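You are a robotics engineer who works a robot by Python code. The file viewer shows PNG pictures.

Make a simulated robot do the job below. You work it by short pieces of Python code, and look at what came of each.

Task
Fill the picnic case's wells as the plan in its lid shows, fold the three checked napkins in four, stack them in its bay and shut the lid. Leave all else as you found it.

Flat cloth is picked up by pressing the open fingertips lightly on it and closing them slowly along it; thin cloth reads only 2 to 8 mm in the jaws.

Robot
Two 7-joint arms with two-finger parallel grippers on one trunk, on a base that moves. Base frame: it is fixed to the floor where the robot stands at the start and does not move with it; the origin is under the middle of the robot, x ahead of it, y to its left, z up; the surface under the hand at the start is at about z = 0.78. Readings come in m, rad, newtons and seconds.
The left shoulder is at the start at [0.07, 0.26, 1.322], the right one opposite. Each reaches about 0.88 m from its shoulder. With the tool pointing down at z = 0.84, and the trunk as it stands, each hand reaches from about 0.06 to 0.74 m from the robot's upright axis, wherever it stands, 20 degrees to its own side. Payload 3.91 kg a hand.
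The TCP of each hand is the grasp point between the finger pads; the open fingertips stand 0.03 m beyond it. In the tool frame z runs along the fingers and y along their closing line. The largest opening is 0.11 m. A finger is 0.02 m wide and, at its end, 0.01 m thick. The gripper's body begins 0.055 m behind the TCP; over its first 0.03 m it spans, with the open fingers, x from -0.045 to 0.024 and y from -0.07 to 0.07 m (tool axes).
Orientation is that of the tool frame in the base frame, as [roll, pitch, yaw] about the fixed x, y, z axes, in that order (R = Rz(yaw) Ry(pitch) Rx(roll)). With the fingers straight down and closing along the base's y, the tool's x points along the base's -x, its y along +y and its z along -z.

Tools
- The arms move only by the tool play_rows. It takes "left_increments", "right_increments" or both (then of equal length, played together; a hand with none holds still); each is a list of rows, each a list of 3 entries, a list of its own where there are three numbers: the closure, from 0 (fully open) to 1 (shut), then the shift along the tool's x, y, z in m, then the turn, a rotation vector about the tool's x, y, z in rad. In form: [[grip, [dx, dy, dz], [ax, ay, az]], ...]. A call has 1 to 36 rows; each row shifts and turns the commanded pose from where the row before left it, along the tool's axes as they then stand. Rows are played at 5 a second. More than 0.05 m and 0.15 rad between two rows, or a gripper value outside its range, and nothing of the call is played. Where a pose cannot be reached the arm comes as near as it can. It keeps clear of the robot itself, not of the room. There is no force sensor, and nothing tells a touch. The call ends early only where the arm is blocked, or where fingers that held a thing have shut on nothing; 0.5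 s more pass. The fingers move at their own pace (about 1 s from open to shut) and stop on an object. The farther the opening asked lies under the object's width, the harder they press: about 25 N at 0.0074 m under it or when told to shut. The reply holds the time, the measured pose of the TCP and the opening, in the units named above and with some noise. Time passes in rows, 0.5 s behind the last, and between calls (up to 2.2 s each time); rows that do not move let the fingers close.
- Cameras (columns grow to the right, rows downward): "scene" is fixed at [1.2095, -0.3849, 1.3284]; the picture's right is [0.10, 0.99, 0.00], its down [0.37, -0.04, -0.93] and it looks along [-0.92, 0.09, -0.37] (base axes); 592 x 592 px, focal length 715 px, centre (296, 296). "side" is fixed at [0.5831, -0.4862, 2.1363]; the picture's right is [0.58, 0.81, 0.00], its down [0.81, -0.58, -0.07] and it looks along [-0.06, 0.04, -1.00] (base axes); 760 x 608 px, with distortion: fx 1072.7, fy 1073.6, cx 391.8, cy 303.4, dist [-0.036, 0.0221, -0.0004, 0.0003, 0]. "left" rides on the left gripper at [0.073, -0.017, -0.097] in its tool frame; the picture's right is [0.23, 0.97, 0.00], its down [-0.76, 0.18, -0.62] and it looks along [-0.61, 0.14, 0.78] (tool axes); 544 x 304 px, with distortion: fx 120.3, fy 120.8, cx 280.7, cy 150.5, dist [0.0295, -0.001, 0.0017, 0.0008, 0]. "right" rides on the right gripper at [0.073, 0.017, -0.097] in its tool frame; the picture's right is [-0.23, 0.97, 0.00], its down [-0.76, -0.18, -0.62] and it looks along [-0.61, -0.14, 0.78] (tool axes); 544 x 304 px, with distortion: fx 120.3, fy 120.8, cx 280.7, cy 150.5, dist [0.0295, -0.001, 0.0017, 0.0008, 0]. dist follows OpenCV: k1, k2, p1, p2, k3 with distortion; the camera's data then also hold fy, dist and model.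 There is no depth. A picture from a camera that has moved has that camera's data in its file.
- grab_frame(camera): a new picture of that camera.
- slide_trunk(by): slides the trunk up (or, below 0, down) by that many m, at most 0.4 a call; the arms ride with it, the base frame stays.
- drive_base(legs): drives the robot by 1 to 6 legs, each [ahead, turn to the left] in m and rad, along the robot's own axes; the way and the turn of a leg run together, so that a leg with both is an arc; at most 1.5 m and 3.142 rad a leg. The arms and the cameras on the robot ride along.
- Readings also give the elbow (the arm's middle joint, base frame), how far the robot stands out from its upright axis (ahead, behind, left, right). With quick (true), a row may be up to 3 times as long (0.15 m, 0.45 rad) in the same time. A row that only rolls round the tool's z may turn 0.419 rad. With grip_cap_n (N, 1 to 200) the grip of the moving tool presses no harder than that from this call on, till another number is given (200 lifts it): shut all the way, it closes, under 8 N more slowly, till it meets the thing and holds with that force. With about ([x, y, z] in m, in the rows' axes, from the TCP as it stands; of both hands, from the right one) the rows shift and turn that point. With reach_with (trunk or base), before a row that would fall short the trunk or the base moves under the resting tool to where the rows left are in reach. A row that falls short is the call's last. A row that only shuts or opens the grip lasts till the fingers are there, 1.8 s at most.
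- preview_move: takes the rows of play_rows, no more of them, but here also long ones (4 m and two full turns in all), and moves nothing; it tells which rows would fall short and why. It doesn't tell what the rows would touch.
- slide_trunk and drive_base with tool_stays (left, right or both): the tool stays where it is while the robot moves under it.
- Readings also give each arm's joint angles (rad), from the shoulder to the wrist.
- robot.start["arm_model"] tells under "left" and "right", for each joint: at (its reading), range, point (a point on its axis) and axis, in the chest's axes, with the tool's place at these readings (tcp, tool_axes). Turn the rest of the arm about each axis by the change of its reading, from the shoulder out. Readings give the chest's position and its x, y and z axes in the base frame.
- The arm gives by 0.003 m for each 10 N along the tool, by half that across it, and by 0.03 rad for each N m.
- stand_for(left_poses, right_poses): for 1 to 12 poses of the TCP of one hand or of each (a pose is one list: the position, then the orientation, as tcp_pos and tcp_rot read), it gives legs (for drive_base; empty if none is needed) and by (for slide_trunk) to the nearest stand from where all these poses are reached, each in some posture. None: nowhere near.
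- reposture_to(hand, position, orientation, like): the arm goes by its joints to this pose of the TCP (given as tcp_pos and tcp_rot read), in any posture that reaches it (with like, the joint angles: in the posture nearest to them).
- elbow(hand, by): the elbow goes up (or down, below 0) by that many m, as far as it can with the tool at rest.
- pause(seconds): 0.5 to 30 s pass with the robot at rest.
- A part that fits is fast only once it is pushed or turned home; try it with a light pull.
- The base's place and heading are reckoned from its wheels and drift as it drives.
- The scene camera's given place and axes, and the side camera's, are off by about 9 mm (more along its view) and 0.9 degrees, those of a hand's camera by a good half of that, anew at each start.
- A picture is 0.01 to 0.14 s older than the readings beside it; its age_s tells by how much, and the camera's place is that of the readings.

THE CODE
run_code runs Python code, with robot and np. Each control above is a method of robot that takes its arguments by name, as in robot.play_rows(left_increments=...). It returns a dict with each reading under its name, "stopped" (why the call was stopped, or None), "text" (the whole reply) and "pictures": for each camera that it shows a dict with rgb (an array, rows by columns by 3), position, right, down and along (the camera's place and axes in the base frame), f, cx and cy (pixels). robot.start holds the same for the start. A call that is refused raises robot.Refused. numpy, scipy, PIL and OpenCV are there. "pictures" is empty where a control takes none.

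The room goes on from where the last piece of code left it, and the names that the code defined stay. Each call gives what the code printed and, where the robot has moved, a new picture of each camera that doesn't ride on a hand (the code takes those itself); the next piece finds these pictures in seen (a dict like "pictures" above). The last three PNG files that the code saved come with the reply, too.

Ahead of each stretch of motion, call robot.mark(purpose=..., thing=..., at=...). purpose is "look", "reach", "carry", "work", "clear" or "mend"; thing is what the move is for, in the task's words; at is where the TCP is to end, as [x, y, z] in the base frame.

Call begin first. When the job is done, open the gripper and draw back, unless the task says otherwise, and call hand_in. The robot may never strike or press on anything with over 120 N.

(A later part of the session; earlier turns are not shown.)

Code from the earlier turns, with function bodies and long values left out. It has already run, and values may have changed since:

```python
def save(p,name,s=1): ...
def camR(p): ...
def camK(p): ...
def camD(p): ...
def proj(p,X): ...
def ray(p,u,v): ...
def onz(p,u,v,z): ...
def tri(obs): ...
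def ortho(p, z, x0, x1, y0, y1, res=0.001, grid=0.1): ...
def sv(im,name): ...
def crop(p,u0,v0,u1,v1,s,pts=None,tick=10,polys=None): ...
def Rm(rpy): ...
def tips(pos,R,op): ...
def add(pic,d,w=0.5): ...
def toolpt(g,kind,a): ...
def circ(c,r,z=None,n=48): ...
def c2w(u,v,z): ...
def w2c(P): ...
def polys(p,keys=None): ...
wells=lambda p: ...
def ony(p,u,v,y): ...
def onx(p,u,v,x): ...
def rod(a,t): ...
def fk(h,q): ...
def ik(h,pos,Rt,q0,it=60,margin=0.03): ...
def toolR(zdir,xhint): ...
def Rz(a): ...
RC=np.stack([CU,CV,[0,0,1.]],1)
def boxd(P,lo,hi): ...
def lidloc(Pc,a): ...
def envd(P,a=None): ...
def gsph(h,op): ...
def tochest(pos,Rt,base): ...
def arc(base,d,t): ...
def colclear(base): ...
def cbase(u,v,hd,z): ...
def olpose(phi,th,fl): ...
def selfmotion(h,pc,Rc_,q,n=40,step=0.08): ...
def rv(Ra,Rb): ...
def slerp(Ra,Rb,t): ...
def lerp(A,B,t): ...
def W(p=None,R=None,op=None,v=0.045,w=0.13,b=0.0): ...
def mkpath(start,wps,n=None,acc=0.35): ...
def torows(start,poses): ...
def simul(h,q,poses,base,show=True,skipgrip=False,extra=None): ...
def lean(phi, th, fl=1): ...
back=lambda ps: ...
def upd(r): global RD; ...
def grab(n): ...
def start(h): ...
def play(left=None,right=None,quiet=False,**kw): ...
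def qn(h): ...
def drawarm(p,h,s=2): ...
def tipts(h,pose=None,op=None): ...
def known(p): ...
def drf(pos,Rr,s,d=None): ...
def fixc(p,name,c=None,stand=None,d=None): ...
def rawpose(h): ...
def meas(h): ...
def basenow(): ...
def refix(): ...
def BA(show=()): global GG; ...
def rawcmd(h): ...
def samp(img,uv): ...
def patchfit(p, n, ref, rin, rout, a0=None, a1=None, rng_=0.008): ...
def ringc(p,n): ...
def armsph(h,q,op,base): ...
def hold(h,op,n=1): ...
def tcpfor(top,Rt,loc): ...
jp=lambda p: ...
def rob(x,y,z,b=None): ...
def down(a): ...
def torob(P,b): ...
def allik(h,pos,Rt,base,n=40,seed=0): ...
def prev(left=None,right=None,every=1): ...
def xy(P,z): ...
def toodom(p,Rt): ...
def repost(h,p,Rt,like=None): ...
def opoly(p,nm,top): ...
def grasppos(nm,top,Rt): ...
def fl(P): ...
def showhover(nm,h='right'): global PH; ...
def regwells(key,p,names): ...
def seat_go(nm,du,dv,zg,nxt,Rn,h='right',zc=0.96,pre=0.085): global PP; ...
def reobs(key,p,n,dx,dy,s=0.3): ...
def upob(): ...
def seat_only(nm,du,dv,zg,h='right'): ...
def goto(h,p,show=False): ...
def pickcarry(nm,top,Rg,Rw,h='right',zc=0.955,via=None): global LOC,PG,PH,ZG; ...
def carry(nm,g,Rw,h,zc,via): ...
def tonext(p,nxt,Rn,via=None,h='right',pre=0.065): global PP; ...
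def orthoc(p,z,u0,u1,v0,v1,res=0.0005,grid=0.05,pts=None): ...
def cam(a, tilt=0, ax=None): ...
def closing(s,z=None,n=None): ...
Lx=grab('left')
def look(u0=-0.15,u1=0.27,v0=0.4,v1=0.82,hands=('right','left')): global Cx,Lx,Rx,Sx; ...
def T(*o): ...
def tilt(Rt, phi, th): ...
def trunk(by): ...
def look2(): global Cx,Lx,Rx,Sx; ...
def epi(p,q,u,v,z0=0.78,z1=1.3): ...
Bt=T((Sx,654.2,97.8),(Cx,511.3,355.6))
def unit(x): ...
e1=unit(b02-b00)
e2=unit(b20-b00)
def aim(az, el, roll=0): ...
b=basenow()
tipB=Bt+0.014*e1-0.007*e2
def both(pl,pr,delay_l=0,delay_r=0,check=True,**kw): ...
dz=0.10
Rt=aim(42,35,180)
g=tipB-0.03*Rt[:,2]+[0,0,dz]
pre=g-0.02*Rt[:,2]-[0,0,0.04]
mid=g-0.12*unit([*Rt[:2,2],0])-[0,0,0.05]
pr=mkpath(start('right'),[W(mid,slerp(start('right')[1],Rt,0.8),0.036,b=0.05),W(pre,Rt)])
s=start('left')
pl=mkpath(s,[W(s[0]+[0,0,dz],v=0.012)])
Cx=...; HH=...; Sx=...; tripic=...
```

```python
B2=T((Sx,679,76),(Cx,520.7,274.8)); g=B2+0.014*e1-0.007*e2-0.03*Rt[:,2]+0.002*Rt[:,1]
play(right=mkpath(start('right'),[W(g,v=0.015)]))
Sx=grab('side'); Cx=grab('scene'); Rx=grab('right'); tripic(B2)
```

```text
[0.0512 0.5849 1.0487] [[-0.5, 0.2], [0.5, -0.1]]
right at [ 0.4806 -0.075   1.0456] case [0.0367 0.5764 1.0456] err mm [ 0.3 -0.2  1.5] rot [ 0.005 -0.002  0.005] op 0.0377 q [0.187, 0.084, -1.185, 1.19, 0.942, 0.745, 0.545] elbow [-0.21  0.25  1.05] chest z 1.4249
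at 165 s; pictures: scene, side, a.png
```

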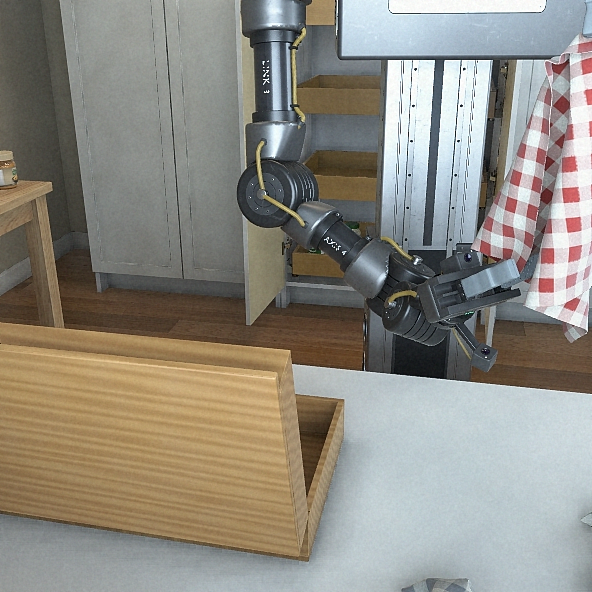

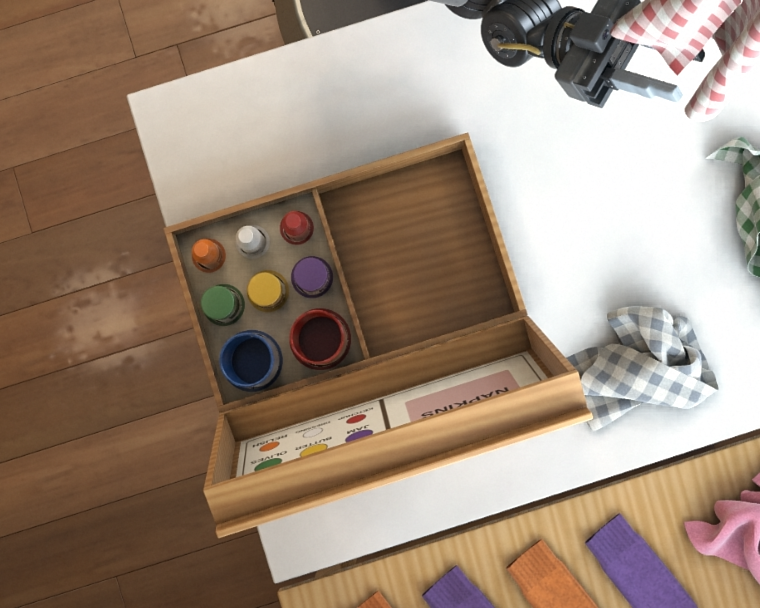

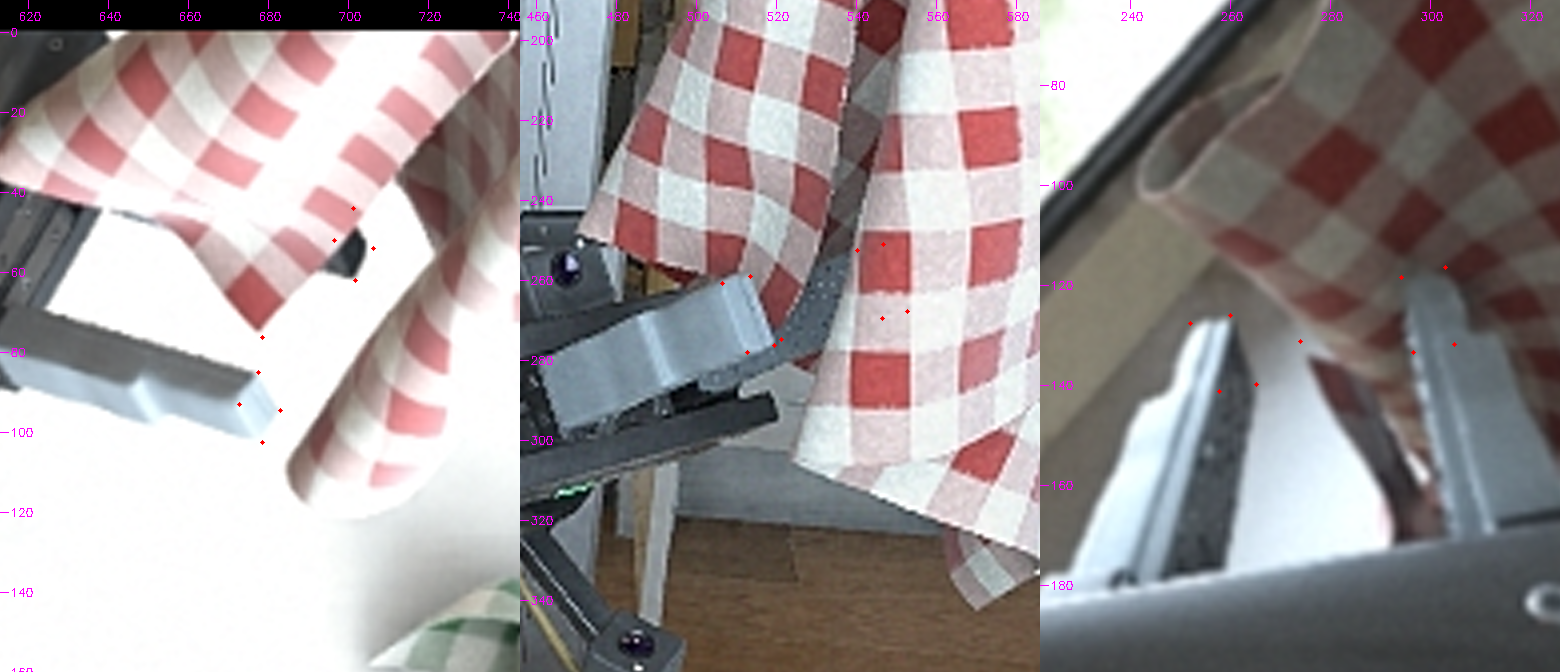

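```python
s=start('right'); g2=s[0]+0.004*Rt[:,1]-0.002*Rt[:,0]
play(right=[(s[0]+(g2-s[0])*0.5,Rt,0.026),(g2,Rt,0.014),(g2,Rt,0.0)])
Sx=grab('side'); Cx=grab('scene'); Rx=grab('right'); tripic(B2)
```

```text
right at [ 0.4779 -0.0714  1.047 ] case [0.033  0.5789 1.047 ] err mm [0.3 0.2 1.3] rot [ 0.004 -0.002  0.005] op 0.0017 q [0.183, 0.082, -1.192, 1.199, 0.944, 0.74, 0.534] elbow [-0.22  0.25  1.05] chest z 1.4249
at 167 s; pictures: scene, side, a.png
```

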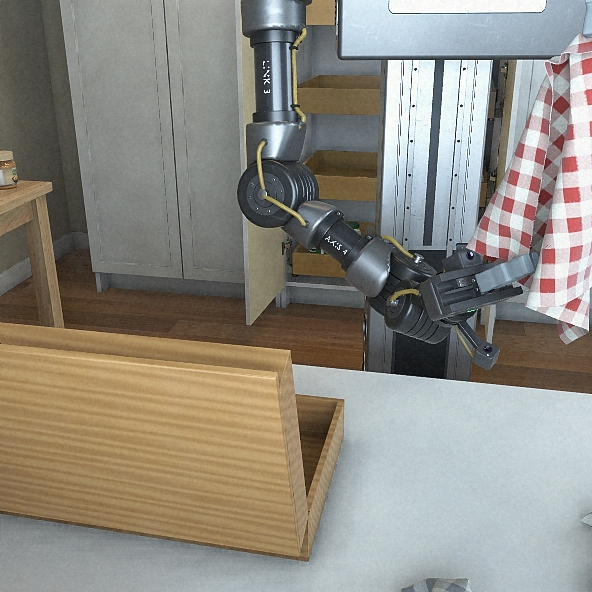

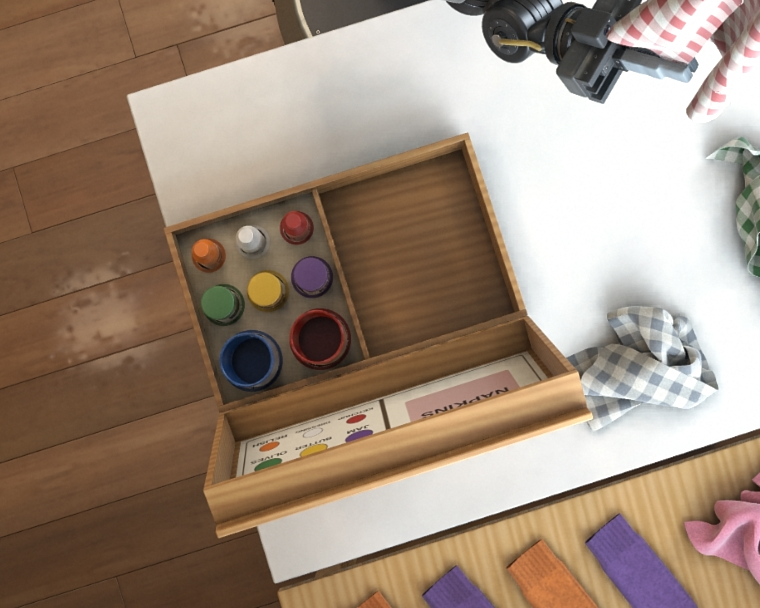

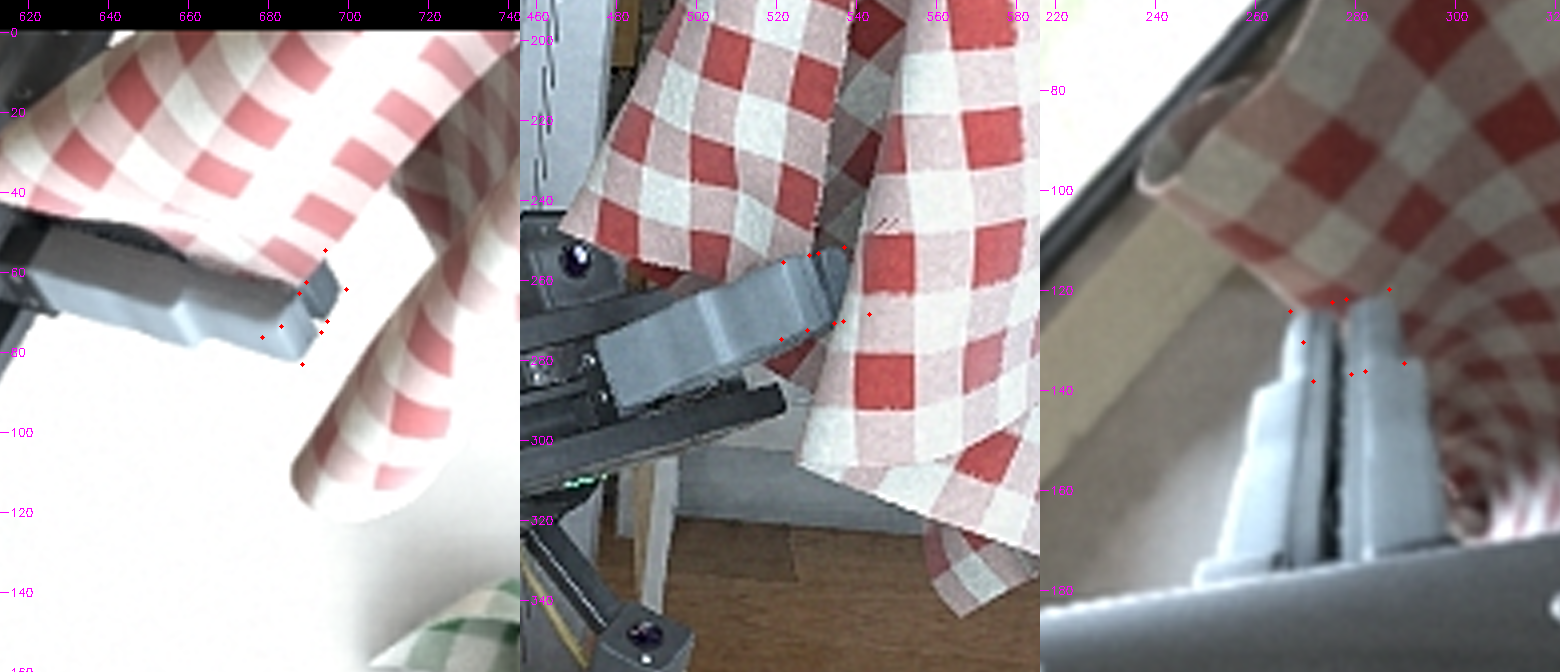

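```python
def tp(u,v,z,Rt,d=0.03): return c2w(u,v,z)-d*Rt[:,2]
def WT(u,v,z,Rt,**k): return W(tp(u,v,z,Rt),Rt,**k)
def tipnow(h): m=meas(h); return w2c(m[0]+0.03*m[1][:,2])
RL=tilt(cam(90),180,15); RR=tilt(cam(-90),180,40)
pr=mkpath(start('right'),[WT(0.07,0.47,1.11,RR)]); pl=mkpath(start('left'),[WT(0.07,0.725,1.11,RL)],n=len(pr))
print(len(pl),len(pr),max(np.linalg.norm(a[0]+.03*a[1][:,2]-c[0]-.03*c[1][:,2]) for a,c in zip(pl,pr)))
robot.mark(purpose='work',thing='red napkin',at=fl(pr[-1][0]))
both(pl,pr)
def look3():
    global Sx,Cx,Lx,Rx
    Sx=grab('side'); Cx=grab('scene'); Lx=grab('left'); Rx=grab('right')
    sv(np.hstack([crop(Sx,500,0,760,300,3.2,tick=20),crop(Cx,332,180,592,540,2.6667,tick=20)[:960]]),'a.png')
    sv(np.vstack([crop(Lx,70,0,490,215,3.2,tick=20),crop(Rx,70,0,490,215,3.2,tick=20)]),'b.png')
look3()
```

```text
18 18 0.255
left n=18 maxerr 0.0002 dq 0.03 lid 0.396 case 0.424 table 0.328 arm 0.450 jm 0.22
right n=18 maxerr 0.0728 dq 1.07 lid 0.228 case 0.134 table 0.124 arm 0.092 jm 0.03
right hand would fall short: row 13, 14, 15, 16, 17, 18 (row 13: the arm would meet the robot's body; short by 0.004 m and 0.052 rad; another posture of the arm reaches the last pose; with reach_with the robot looks for a place from which the rows are in reach)
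at 167 s; pictures: scene, side, a.png, b.png
```

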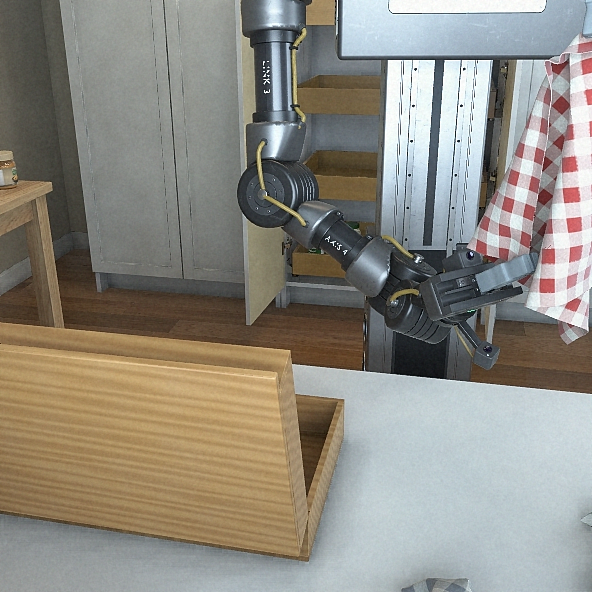

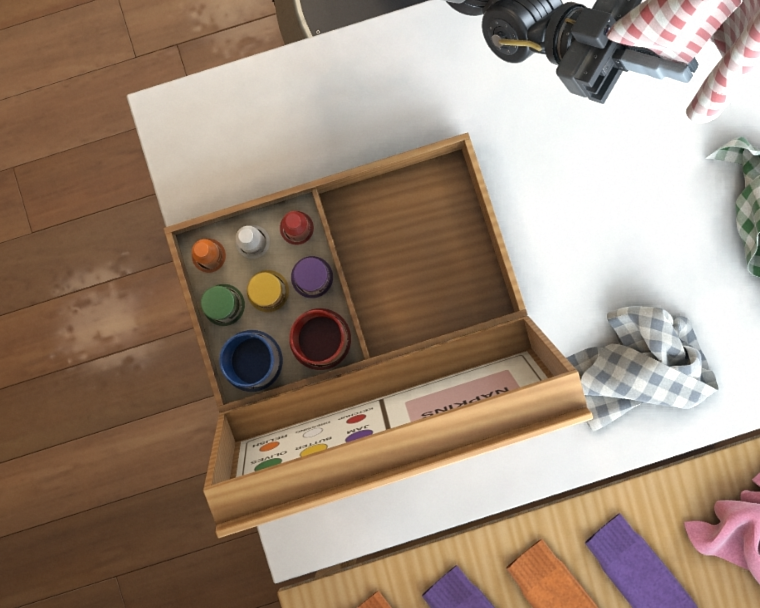

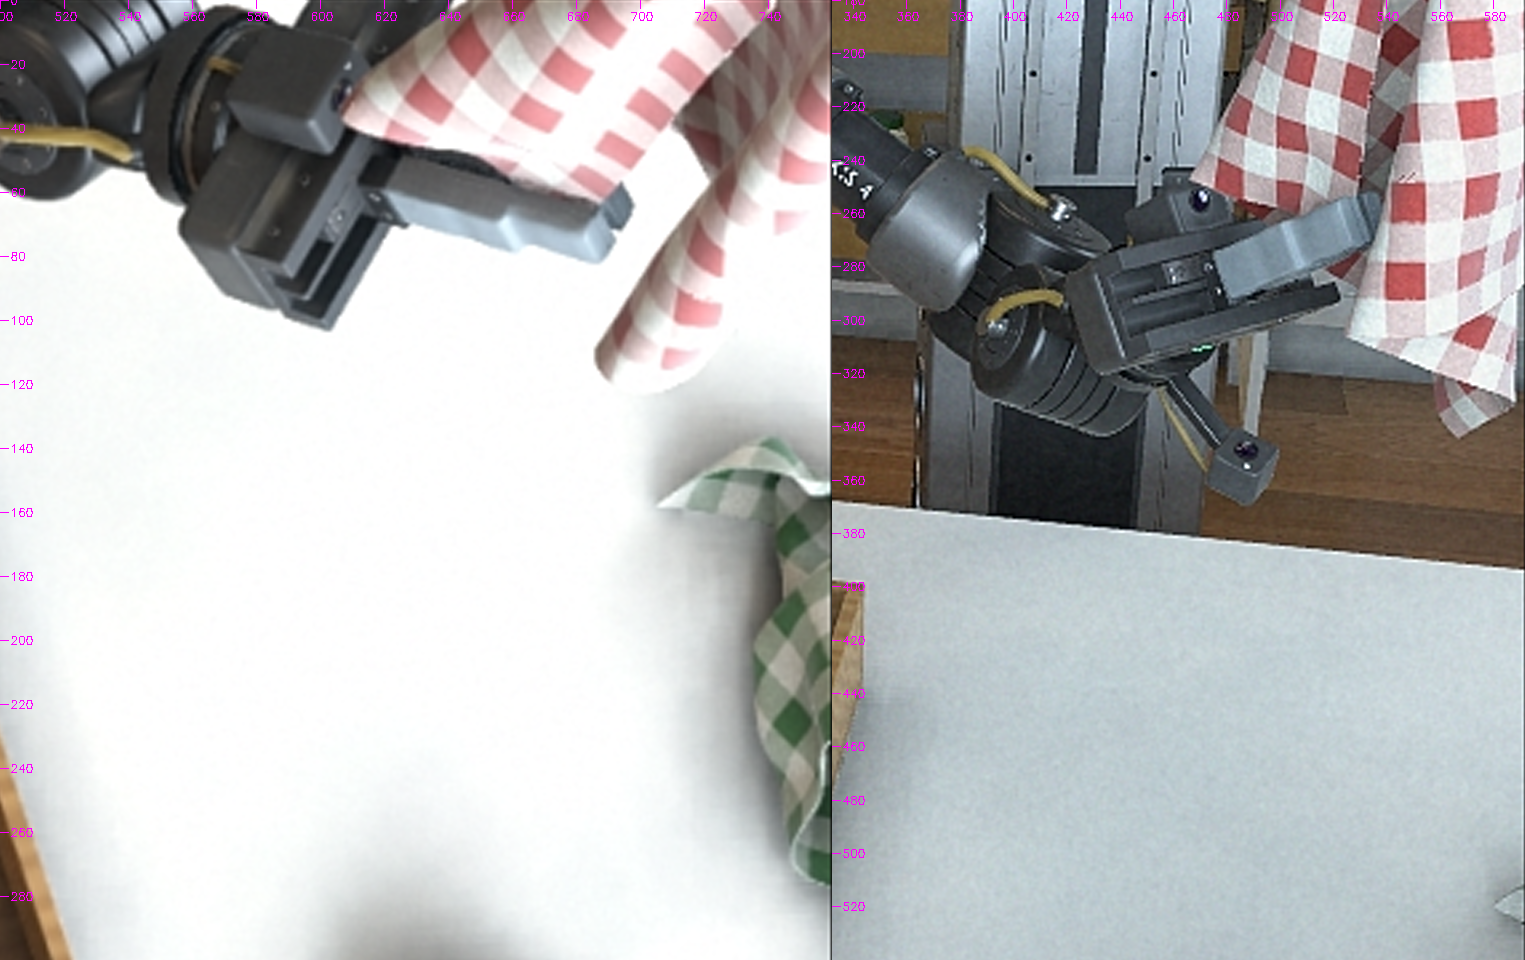

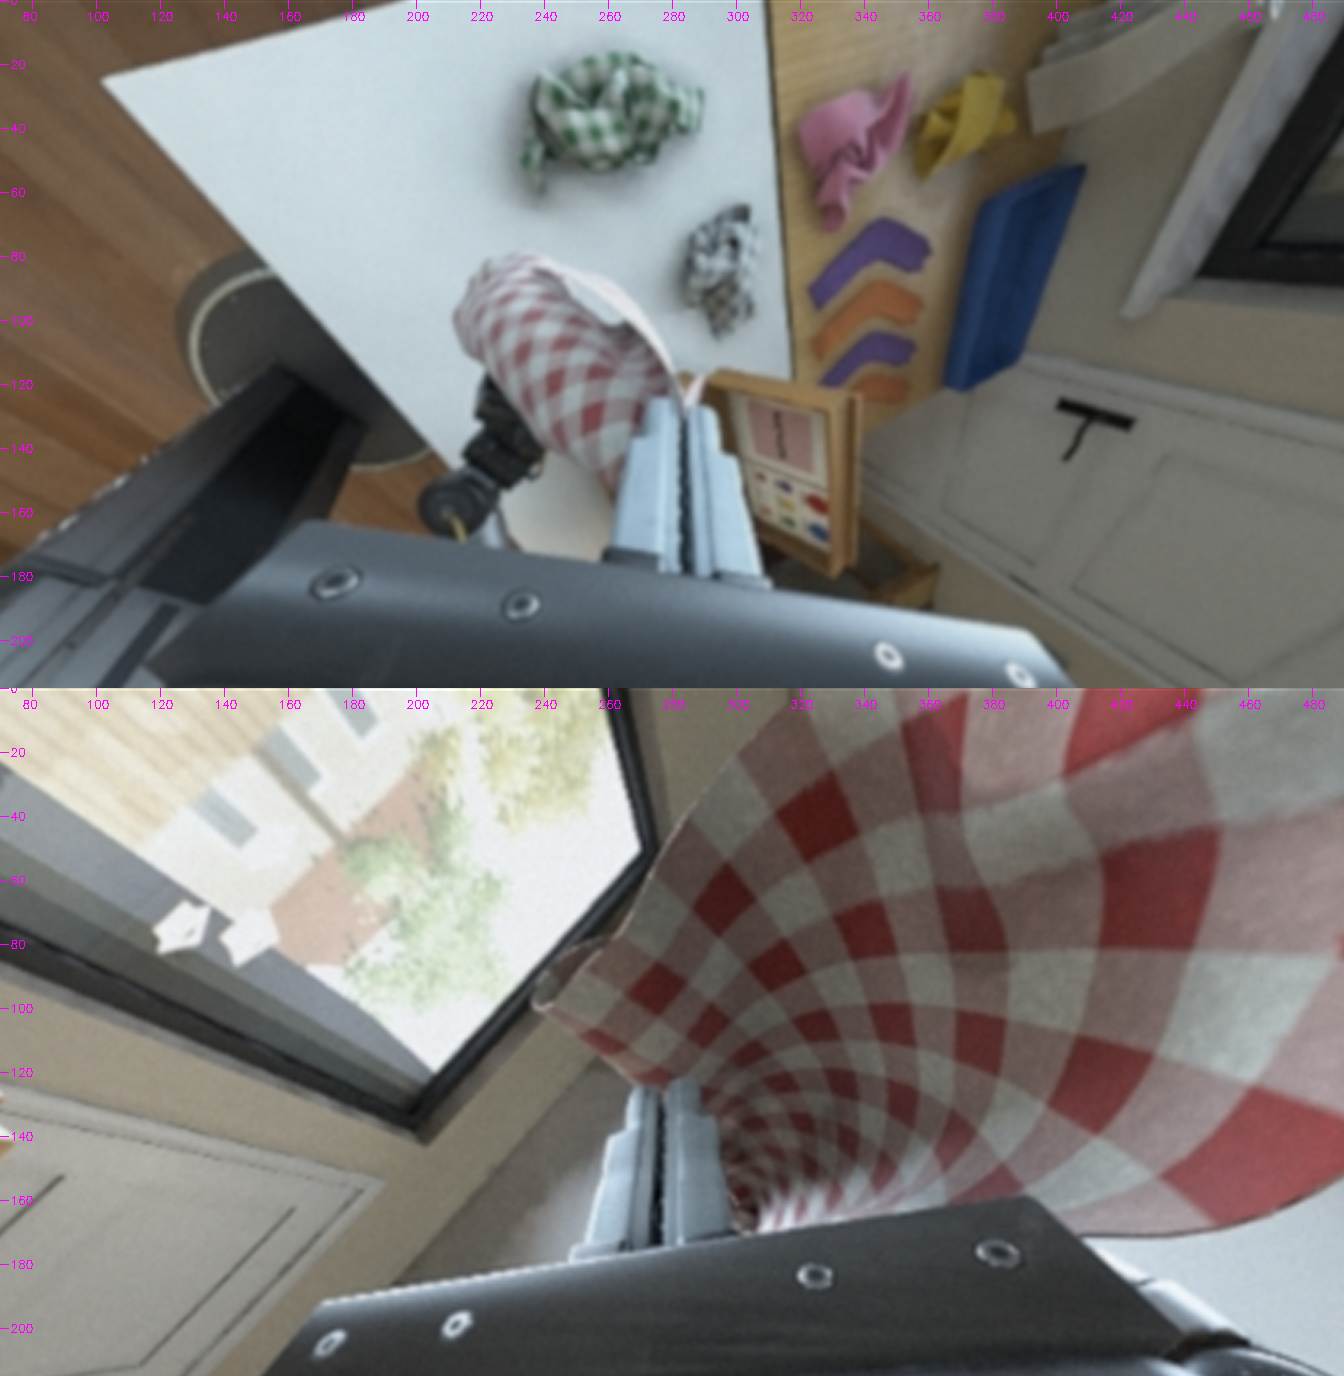

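```python
for u,z,th,az in [(0.15,1.11,40,180),(0.2,1.11,40,180),(0.15,1.11,40,210),(0.15,1.10,60,180),(0.15,1.10,60,210),(0.1,1.10,60,210),(0.2,1.11,30,200)]:
    Rr_=tilt(cam(-90+az-180),az,th)
    pr=mkpath(start('right'),[WT(u,0.47,z,Rr_)]); print(u,z,th,az); q=simul('right',qn('right'),pr,basenow(),show=False); print('  ',np.round(q,2),prev(right=pr)[:150])
b=basenow(); s=start('right')
for qq in selfmotion('right',*tochest(s[0],s[1],b),qn('right'))[::4]: print(np.round(qq,2),np.round(w2c(armsph('right',qq,0,b)[0][len(gsph('right',0))+10]),2))
```

```text
0.15 1.11 40 180
right n=18 maxerr 0.0002 dq 0.24 lid 0.178 case 0.133 table 0.124 arm 0.092 jm 0.11
   [ 0.63  0.29 -0.97  2.06  0.16 -1.9  -0.59] right hand would fall short: row 17, 18 (row 17: the arm would meet the robot's body; short by 0.006 m and 0.07 rad; the last pose is in reach with th
0.2 1.11 40 180
right n=18 maxerr 0.0002 dq 0.63 lid 0.137 case 0.133 table 0.124 arm 0.092 jm 0.11
   [ 0.49 -0.17 -0.11  1.85 -1.25 -1.9  -0.12] every row is in reach
0.15 1.11 40 210
right n=18 maxerr 0.0002 dq 0.30 lid 0.177 case 0.131 table 0.123 arm 0.091 jm 0.27
   [ 1.43  0.51 -1.66  2.11 -1.2  -0.84  1.11] every row is in reach
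0.15 1.1 60 180
right n=18 maxerr 0.0002 dq 0.38 lid 0.177 case 0.133 table 0.123 arm 0.091 jm 0.03
   [ 0.17 -0.27 -0.67  2.02  1.44 -0.75 -2.49] right hand would fall short: row 17, 18 (row 17: the arm would meet the robot's body; short by 0.005 m and 0.07 rad; another posture of the arm reache
0.15 1.1 60 210
right n=17 maxerr 0.0002 dq 0.13 lid 0.175 case 0.127 table 0.123 arm 0.090 jm 0.34
   [ 0.81  0.69 -1.48  2.17  0.31 -1.16 -0.57] every row is in reach
0.1 1.1 60 210
right n=17 maxerr 0.0001 dq 0.23 lid 0.219 case 0.127 table 0.123 arm 0.090 jm 0.22
   [ 0.47  0.52 -1.32  2.3   1.05 -1.19 -1.54] every row is in reach
0.2 1.11 30 200
right n=19 maxerr 0.0001 dq 0.26 lid 0.136 case 0.131 table 0.124 arm 0.092 jm 0.12
   [ 1.46  0.41 -1.57  1.8  -1.35 -0.6   1.16] every row is in reach
[ 0.37  0.06 -1.65  1.    1.44  0.45  0.85] [-0.16  0.27  1.07]
[ 0.31  0.08 -1.49  1.08  1.29  0.57  0.75] [-0.18  0.26  1.06]
[ 0.24  0.09 -1.32  1.15  1.1   0.68  0.63] [-0.2   0.25  1.06]
[ 0.17  0.08 -1.15  1.21  0.89  0.76  0.5 ] [-0.22  0.25  1.05]
[ 0.1   0.07 -1.    1.26  0.67  0.81  0.36] [-0.24  0.25  1.05]
[ 0.05  0.04 -0.85  1.29  0.44  0.85  0.21] [-0.26  0.25  1.05]
[-0.    0.01 -0.7   1.31  0.21  0.87  0.07] [-0.28  0.26  1.05]
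[-0.04 -0.04 -0.55  1.32 -0.03  0.87 -0.08] [-0.29  0.27  1.05]
[-0.06 -0.09 -0.41  1.31 -0.27  0.86 -0.22] [-0.3   0.29  1.05]
[-0.07 -0.15 -0.26  1.29 -0.51  0.84 -0.37] [-0.31  0.3   1.05]
[-0.07 -0.22 -0.11  1.25 -0.73  0.8  -0.51] [-0.31  0.32  1.06]
[-0.05 -0.28  0.04  1.19 -0.95  0.74 -0.65] [-0.3   0.34  1.06]
[-0.02 -0.35  0.21  1.13 -1.15  0.65 -0.78] [-0.3   0.36  1.07]
at 167 s; pictures: scene, side
```

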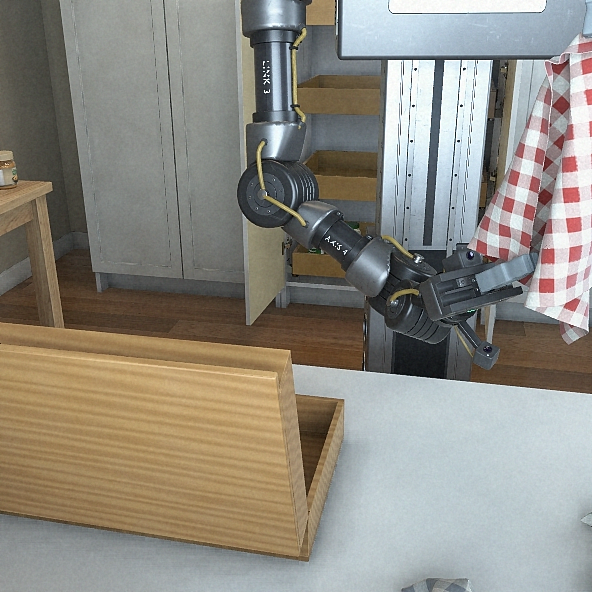

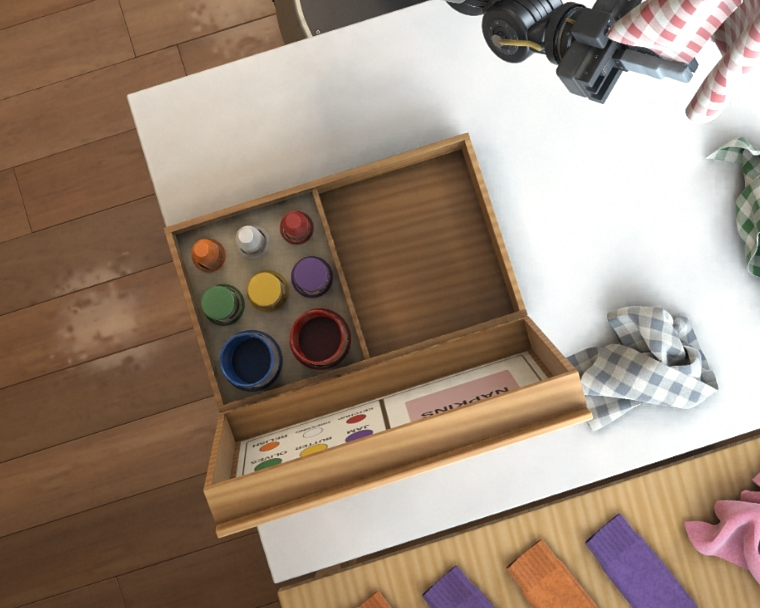

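```python
RR=tilt(cam(-60),210,40)
pr=mkpath(start('right'),[WT(0.14,0.47,1.12,RR)]); pl=mkpath(start('left'),[WT(0.14,0.725,1.12,RL)],n=len(pr))
robot.mark(purpose='work',thing='red napkin',at=fl(pr[-1][0]))
both(pl,pr); look3()
```

```text
left n=18 maxerr 0.0002 dq 0.05 lid 0.369 case 0.431 table 0.338 arm 0.418 jm 0.22
right n=18 maxerr 0.0002 dq 0.32 lid 0.188 case 0.131 table 0.124 arm 0.091 jm 0.23
left at [0.6178 0.0364 1.1496] case [0.1325 0.7249 1.1496] err mm [ 0.2 -0.1  0.6] rot [0.002 0.002 0.   ] op 0.002 q [1.765, 0.325, -1.967, 1.682, -1.117, -0.094, 1.159] elbow [-0.05  0.91  1.48] chest z 1.4251
right at [ 0.5274 -0.2139  1.144 ] case [0.1244 0.4589 1.144 ] err mm [ 0.6 -1.8  1. ] rot [ 0.    -0.002  0.002] op 0.0017 q [1.494, 0.494, -1.71, 2.157, -1.225, -0.824, 1.21] elbow [0.07 0.15 1.39] chest z 1.4251
at 171 s; pictures: scene, side, a.png, b.png
```

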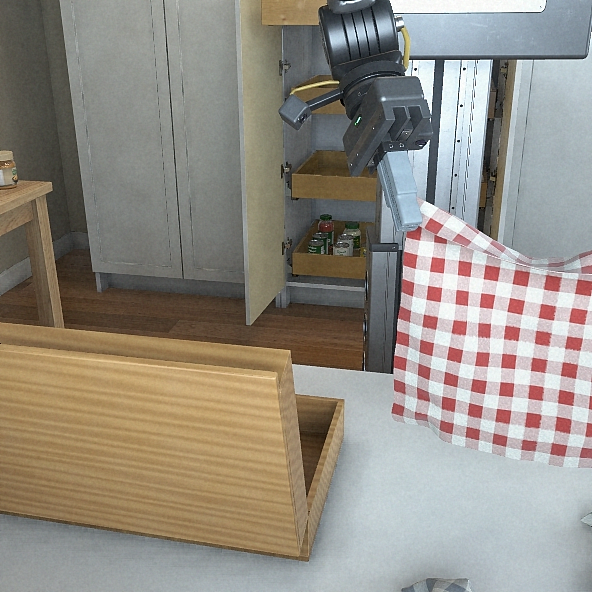

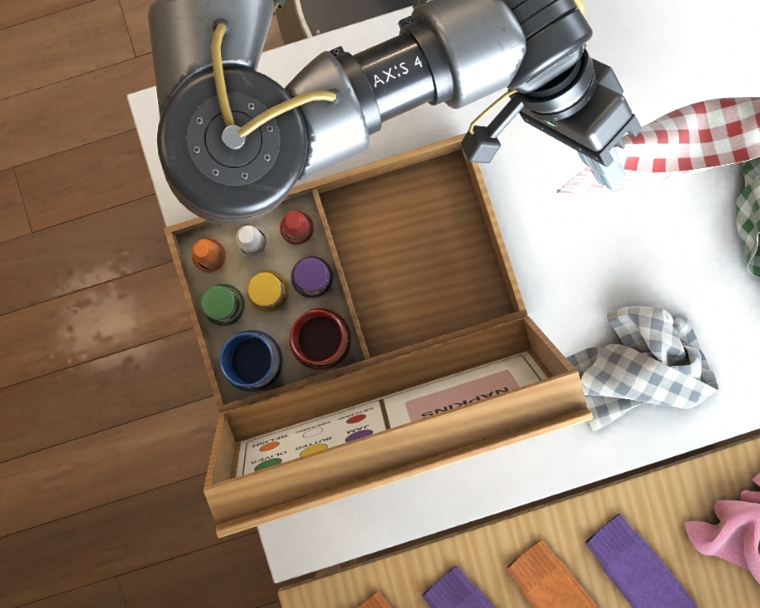

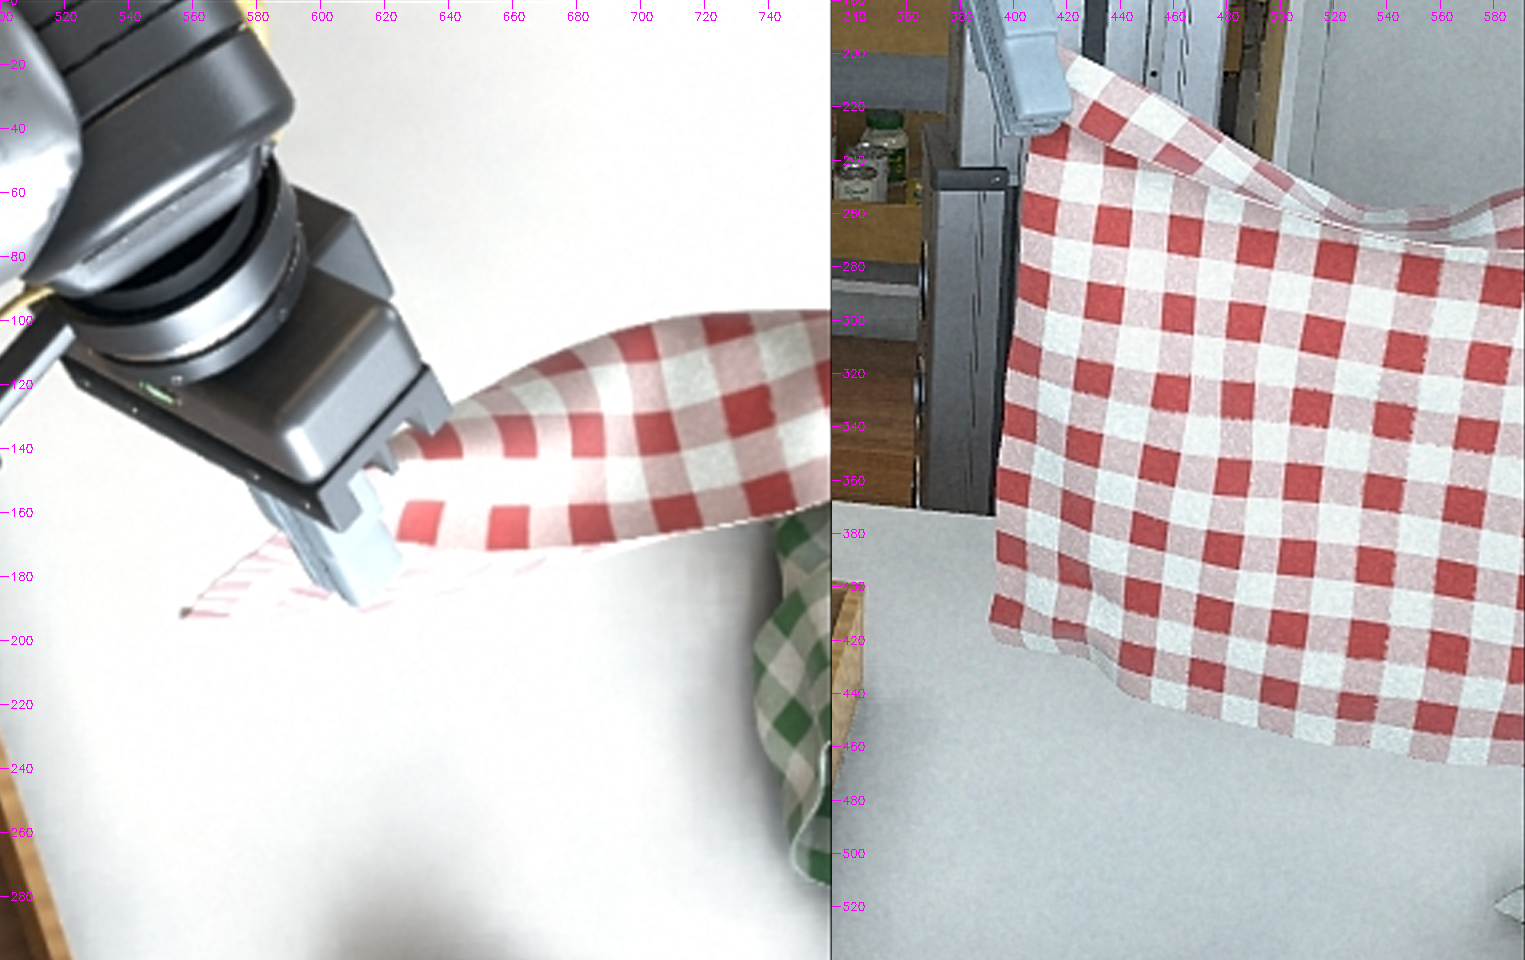

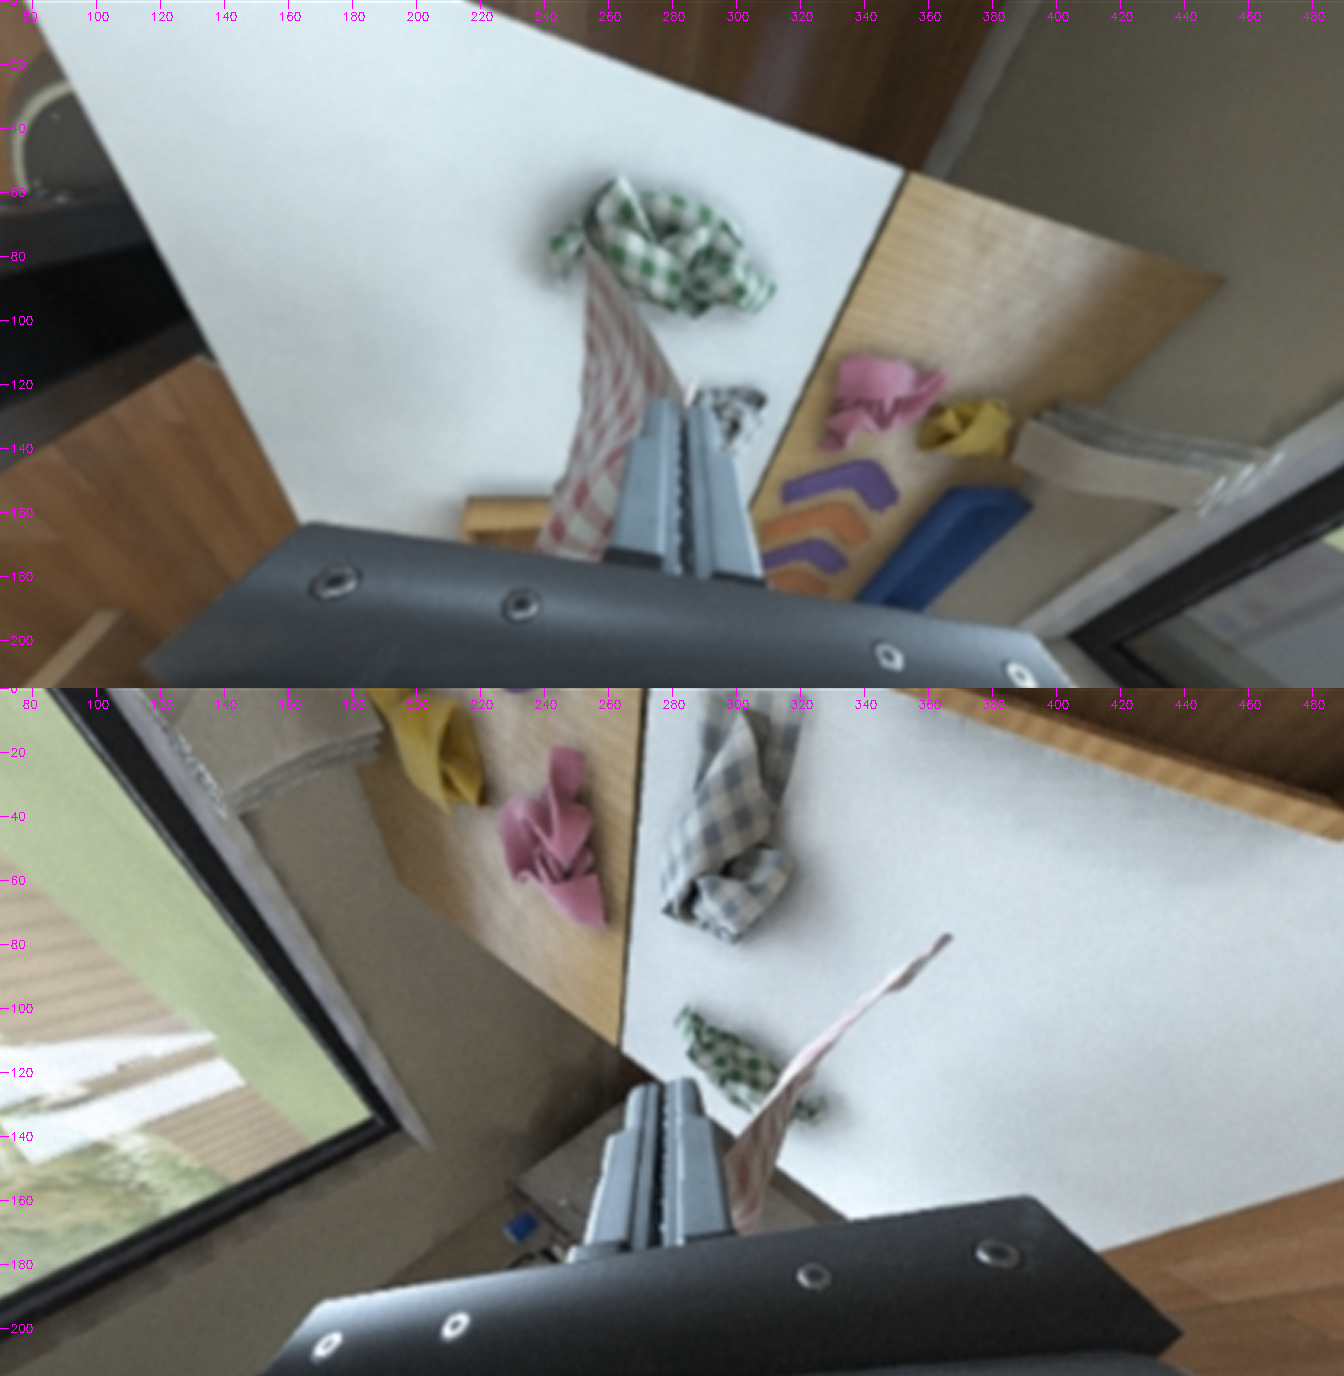

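```python
T((Sx,557,192),(Cx,391.3,417.5)); T((Sx,630,176),(Cx,470,447))
vr,vl=0.468,0.733
def pair(wl,n=None):
    # wl: list of (u,z,Rleft,Rright,speed,blend)
    mk=lambda h,v,n:mkpath(start(h),[WT(u,v,z,Rl if h=='left' else Rr,v=sp,b=bl) for u,z,Rl,Rr,sp,bl in wl],n=n)
    n=max(len(mk('left',vl,n)),len(mk('right',vr,n))); return mk('left',vl,n),mk('right',vr,n)
RL0=cam(90); RR1=tilt(cam(-60),210,30)
pl,pr=pair([(0.10,1.075,RL,RR,0.02,0.02),(0.065,1.035,RL,RR,0.02,0.02),(-0.085,0.915,RL0,RR1,0.02,0)])
print(len(pl),np.round([np.linalg.norm(a[0]+.03*a[1][:,2]-c[0]-.03*c[1][:,2]) for a,c in zip(pl,pr)],3))
robot.mark(purpose='work',thing='red napkin',at=fl(pr[-1][0]))
both(pl,pr); look3()
```

```text
[0.1082 0.4588 0.8881] [[-0.3, 0.2], [0.4, -0.1]]
[0.1138 0.5496 0.8661] [[-2.3, 1.1], [2.7, -0.5]]
Traceback (most recent call last):
  File "code61", line 9, in <module>
    pl,pr=pair([(0.10,1.075,RL,RR,0.02,0.02),(0.065,1.035,RL,RR,0.02,0.02),(-0.085,0.915,RL0,RR1,0.02,0)])
          ~~~~^^^^^^^^^^^^^^^^^^^^^^^^^^^^^^^^^^^^^^^^^^^^^^^^^^^^^^^^^^^^^^^^^^^^^^^^^^^^^^^^^^^^^^^^^^^^
  File "code61", line 7, in pair
    n=max(len(mk('left',vl,n)),len(mk('right',vr,n))); return mk('left',vl,n),mk('right',vr,n)
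              ~~^^^^^^^^^^^^^
  File "code61", line 6, in <lambda>
    mk=lambda h,v,n:mkpath(start(h),[WT(u,v,z,Rl if h=='left' else Rr,v=sp,b=bl) for u,z,Rl,Rr,sp,bl in wl],n=n)
                                     ~~^^^^^^^^^^^^^^^^^^^^^^^^^^^^^^^^^^^^^^^^^
TypeError: WT() got multiple values for argument 'v'
at 171 s; pictures: none, as the robot has not moved
```

```python
def WT(uu,vv,z,Rt,**k): return W(tp(uu,vv,z,Rt),Rt,**k)
def K2(tl,Rl,tr,Rr,v=0.03,b=0.0,opl=None,opr=None,w=0.13): return dict(left=(tl,Rl,opl),right=(tr,Rr,opr),v=v,b=b,w=w)
def mk2(keys,acc=0.35,starts=None):
    # keys hold fingertip places in case axes; both hands share the timing
    H=('left','right'); S=starts or {h:start(h) for h in H}; K=[{h:(S[h][0]+0.03*S[h][1][:,2],S[h][1],S[h][2]) for h in H}]
    for k in keys: K.append({h:(K[-1][h][0] if k[h][0] is None else c2w(*k[h][0]),K[-1][h][1] if k[h][1] is None else k[h][1],K[-1][h][2] if k[h][2] is None else k[h][2]) for h in H})
    l2=lambda A,B,t:{h:lerp(A[h],B[h],t) for h in H}
    tc=lambda x:x[0]-0.03*x[1][:,2]
    dist=lambda A,B:(max(np.linalg.norm(tc(A[h])-tc(B[h])) for h in H),max(np.linalg.norm(rv(A[h][1],B[h][1])) for h in H))
    ln=[max(dist(K[i],K[i+1])[0],0.2*dist(K[i],K[i+1])[1],1e-6) for i in range(len(keys))]; D=[K[0]];V=[];t0=0
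    for i,x in enumerate(keys):
        last=i==len(keys)-1; t1=1 if last else 1-min(x['b']/ln[i],0.5)
        for t in np.linspace(t0,t1,21)[1:]: D.append(l2(K[i],K[i+1],t)); V.append((x['v'],x['w']))
        t0=0
        if not last and x['b']>0:
            t0=min(x['b']/ln[i+1],0.5); A=l2(K[i],K[i+1],t1); B=l2(K[i+1],K[i+2],t0); y=keys[i+1]
            for t in np.linspace(0,1,13)[1:]: D.append(l2(l2(A,K[i+1],t),l2(K[i+1],B,t),t)); V.append((x['v']*(1-t)+y['v']*t,x['w']*(1-t)+y['w']*t))
    dp,dr=np.array([dist(D[i],D[i+1]) for i in range(len(V))]).T; V=np.array(V)
    ds=np.maximum(np.maximum(dp/0.045,dr/0.13),1e-7); sp=np.minimum(1,ds/np.maximum(np.maximum(dp/V[:,0],dr/V[:,1]),1e-7))
    u=np.concatenate([[min(0.15,sp[0])],np.minimum(sp[:-1],sp[1:]),[min(0.1,sp[-1])]])
    for i in range(len(ds)): u[i+1]=min(u[i+1],np.sqrt(u[i]**2+2*acc*ds[i]))
    for i in range(len(ds))[::-1]: u[i]=min(u[i],np.sqrt(u[i+1]**2+2*acc*ds[i]))
    TT=np.concatenate([[0],np.cumsum(ds/((u[:-1]+u[1:])/2))]); out={h:[] for h in H}
    for t in np.linspace(0,TT[-1],int(np.ceil(TT[-1]))+1)[1:]:
        i=min(np.searchsorted(TT,t,'right')-1,len(ds)-1); X=l2(D[i],D[i+1],min(1,(t-TT[i])/(TT[i+1]-TT[i])))
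        for h in H: out[h].append((tc(X[h]),X[h][1],X[h][2]))
    return out['left'],out['right']
def KP(u,z,Rl,Rr,**k): return K2((u,vl,z),Rl,(u,vr,z),Rr,**k)
pl,pr=mk2([KP(0.115,1.08,RL,RR,v=0.02,b=0.02),KP(0.095,1.035,RL,RR,v=0.02,b=0.02),KP(-0.06,0.905,RL0,RR1,v=0.02)]); print(len(pl))
robot.mark(purpose='work',thing='red napkin',at=fl(pr[-1][0]))
both(pl,pr); look3()
```

```text
16
left n=16 maxerr 0.0001 dq 0.04 lid 0.373 case 0.339 table 0.124 arm 0.295 jm 0.36
right n=16 maxerr 0.0002 dq 0.06 lid 0.191 case 0.111 table 0.121 arm 0.246 jm 0.07
left at [0.4372 0.1045 0.9356] case [-0.0604  0.7335  0.9356] err mm [-0.2  0.6  0.6] rot [0.004 0.002 0.002] op 0.002 q [1.346, 0.387, -2.145, 1.871, -0.988, -0.382, 1.236] elbow [-0.07  0.93  1.33] chest z 1.4252
right at [ 0.3402 -0.1518  0.9329] case [-0.0728  0.4598  0.9329] err mm [-0.1 -0.7  1.9] rot [ 0.003 -0.002  0.004] op 0.0017 q [1.049, 0.15, -2.101, 2.068, -1.361, -1.265, 1.688] elbow [0.02 0.27 1.22] chest z 1.4252
at 175 s; pictures: scene, side, a.png, b.png
```

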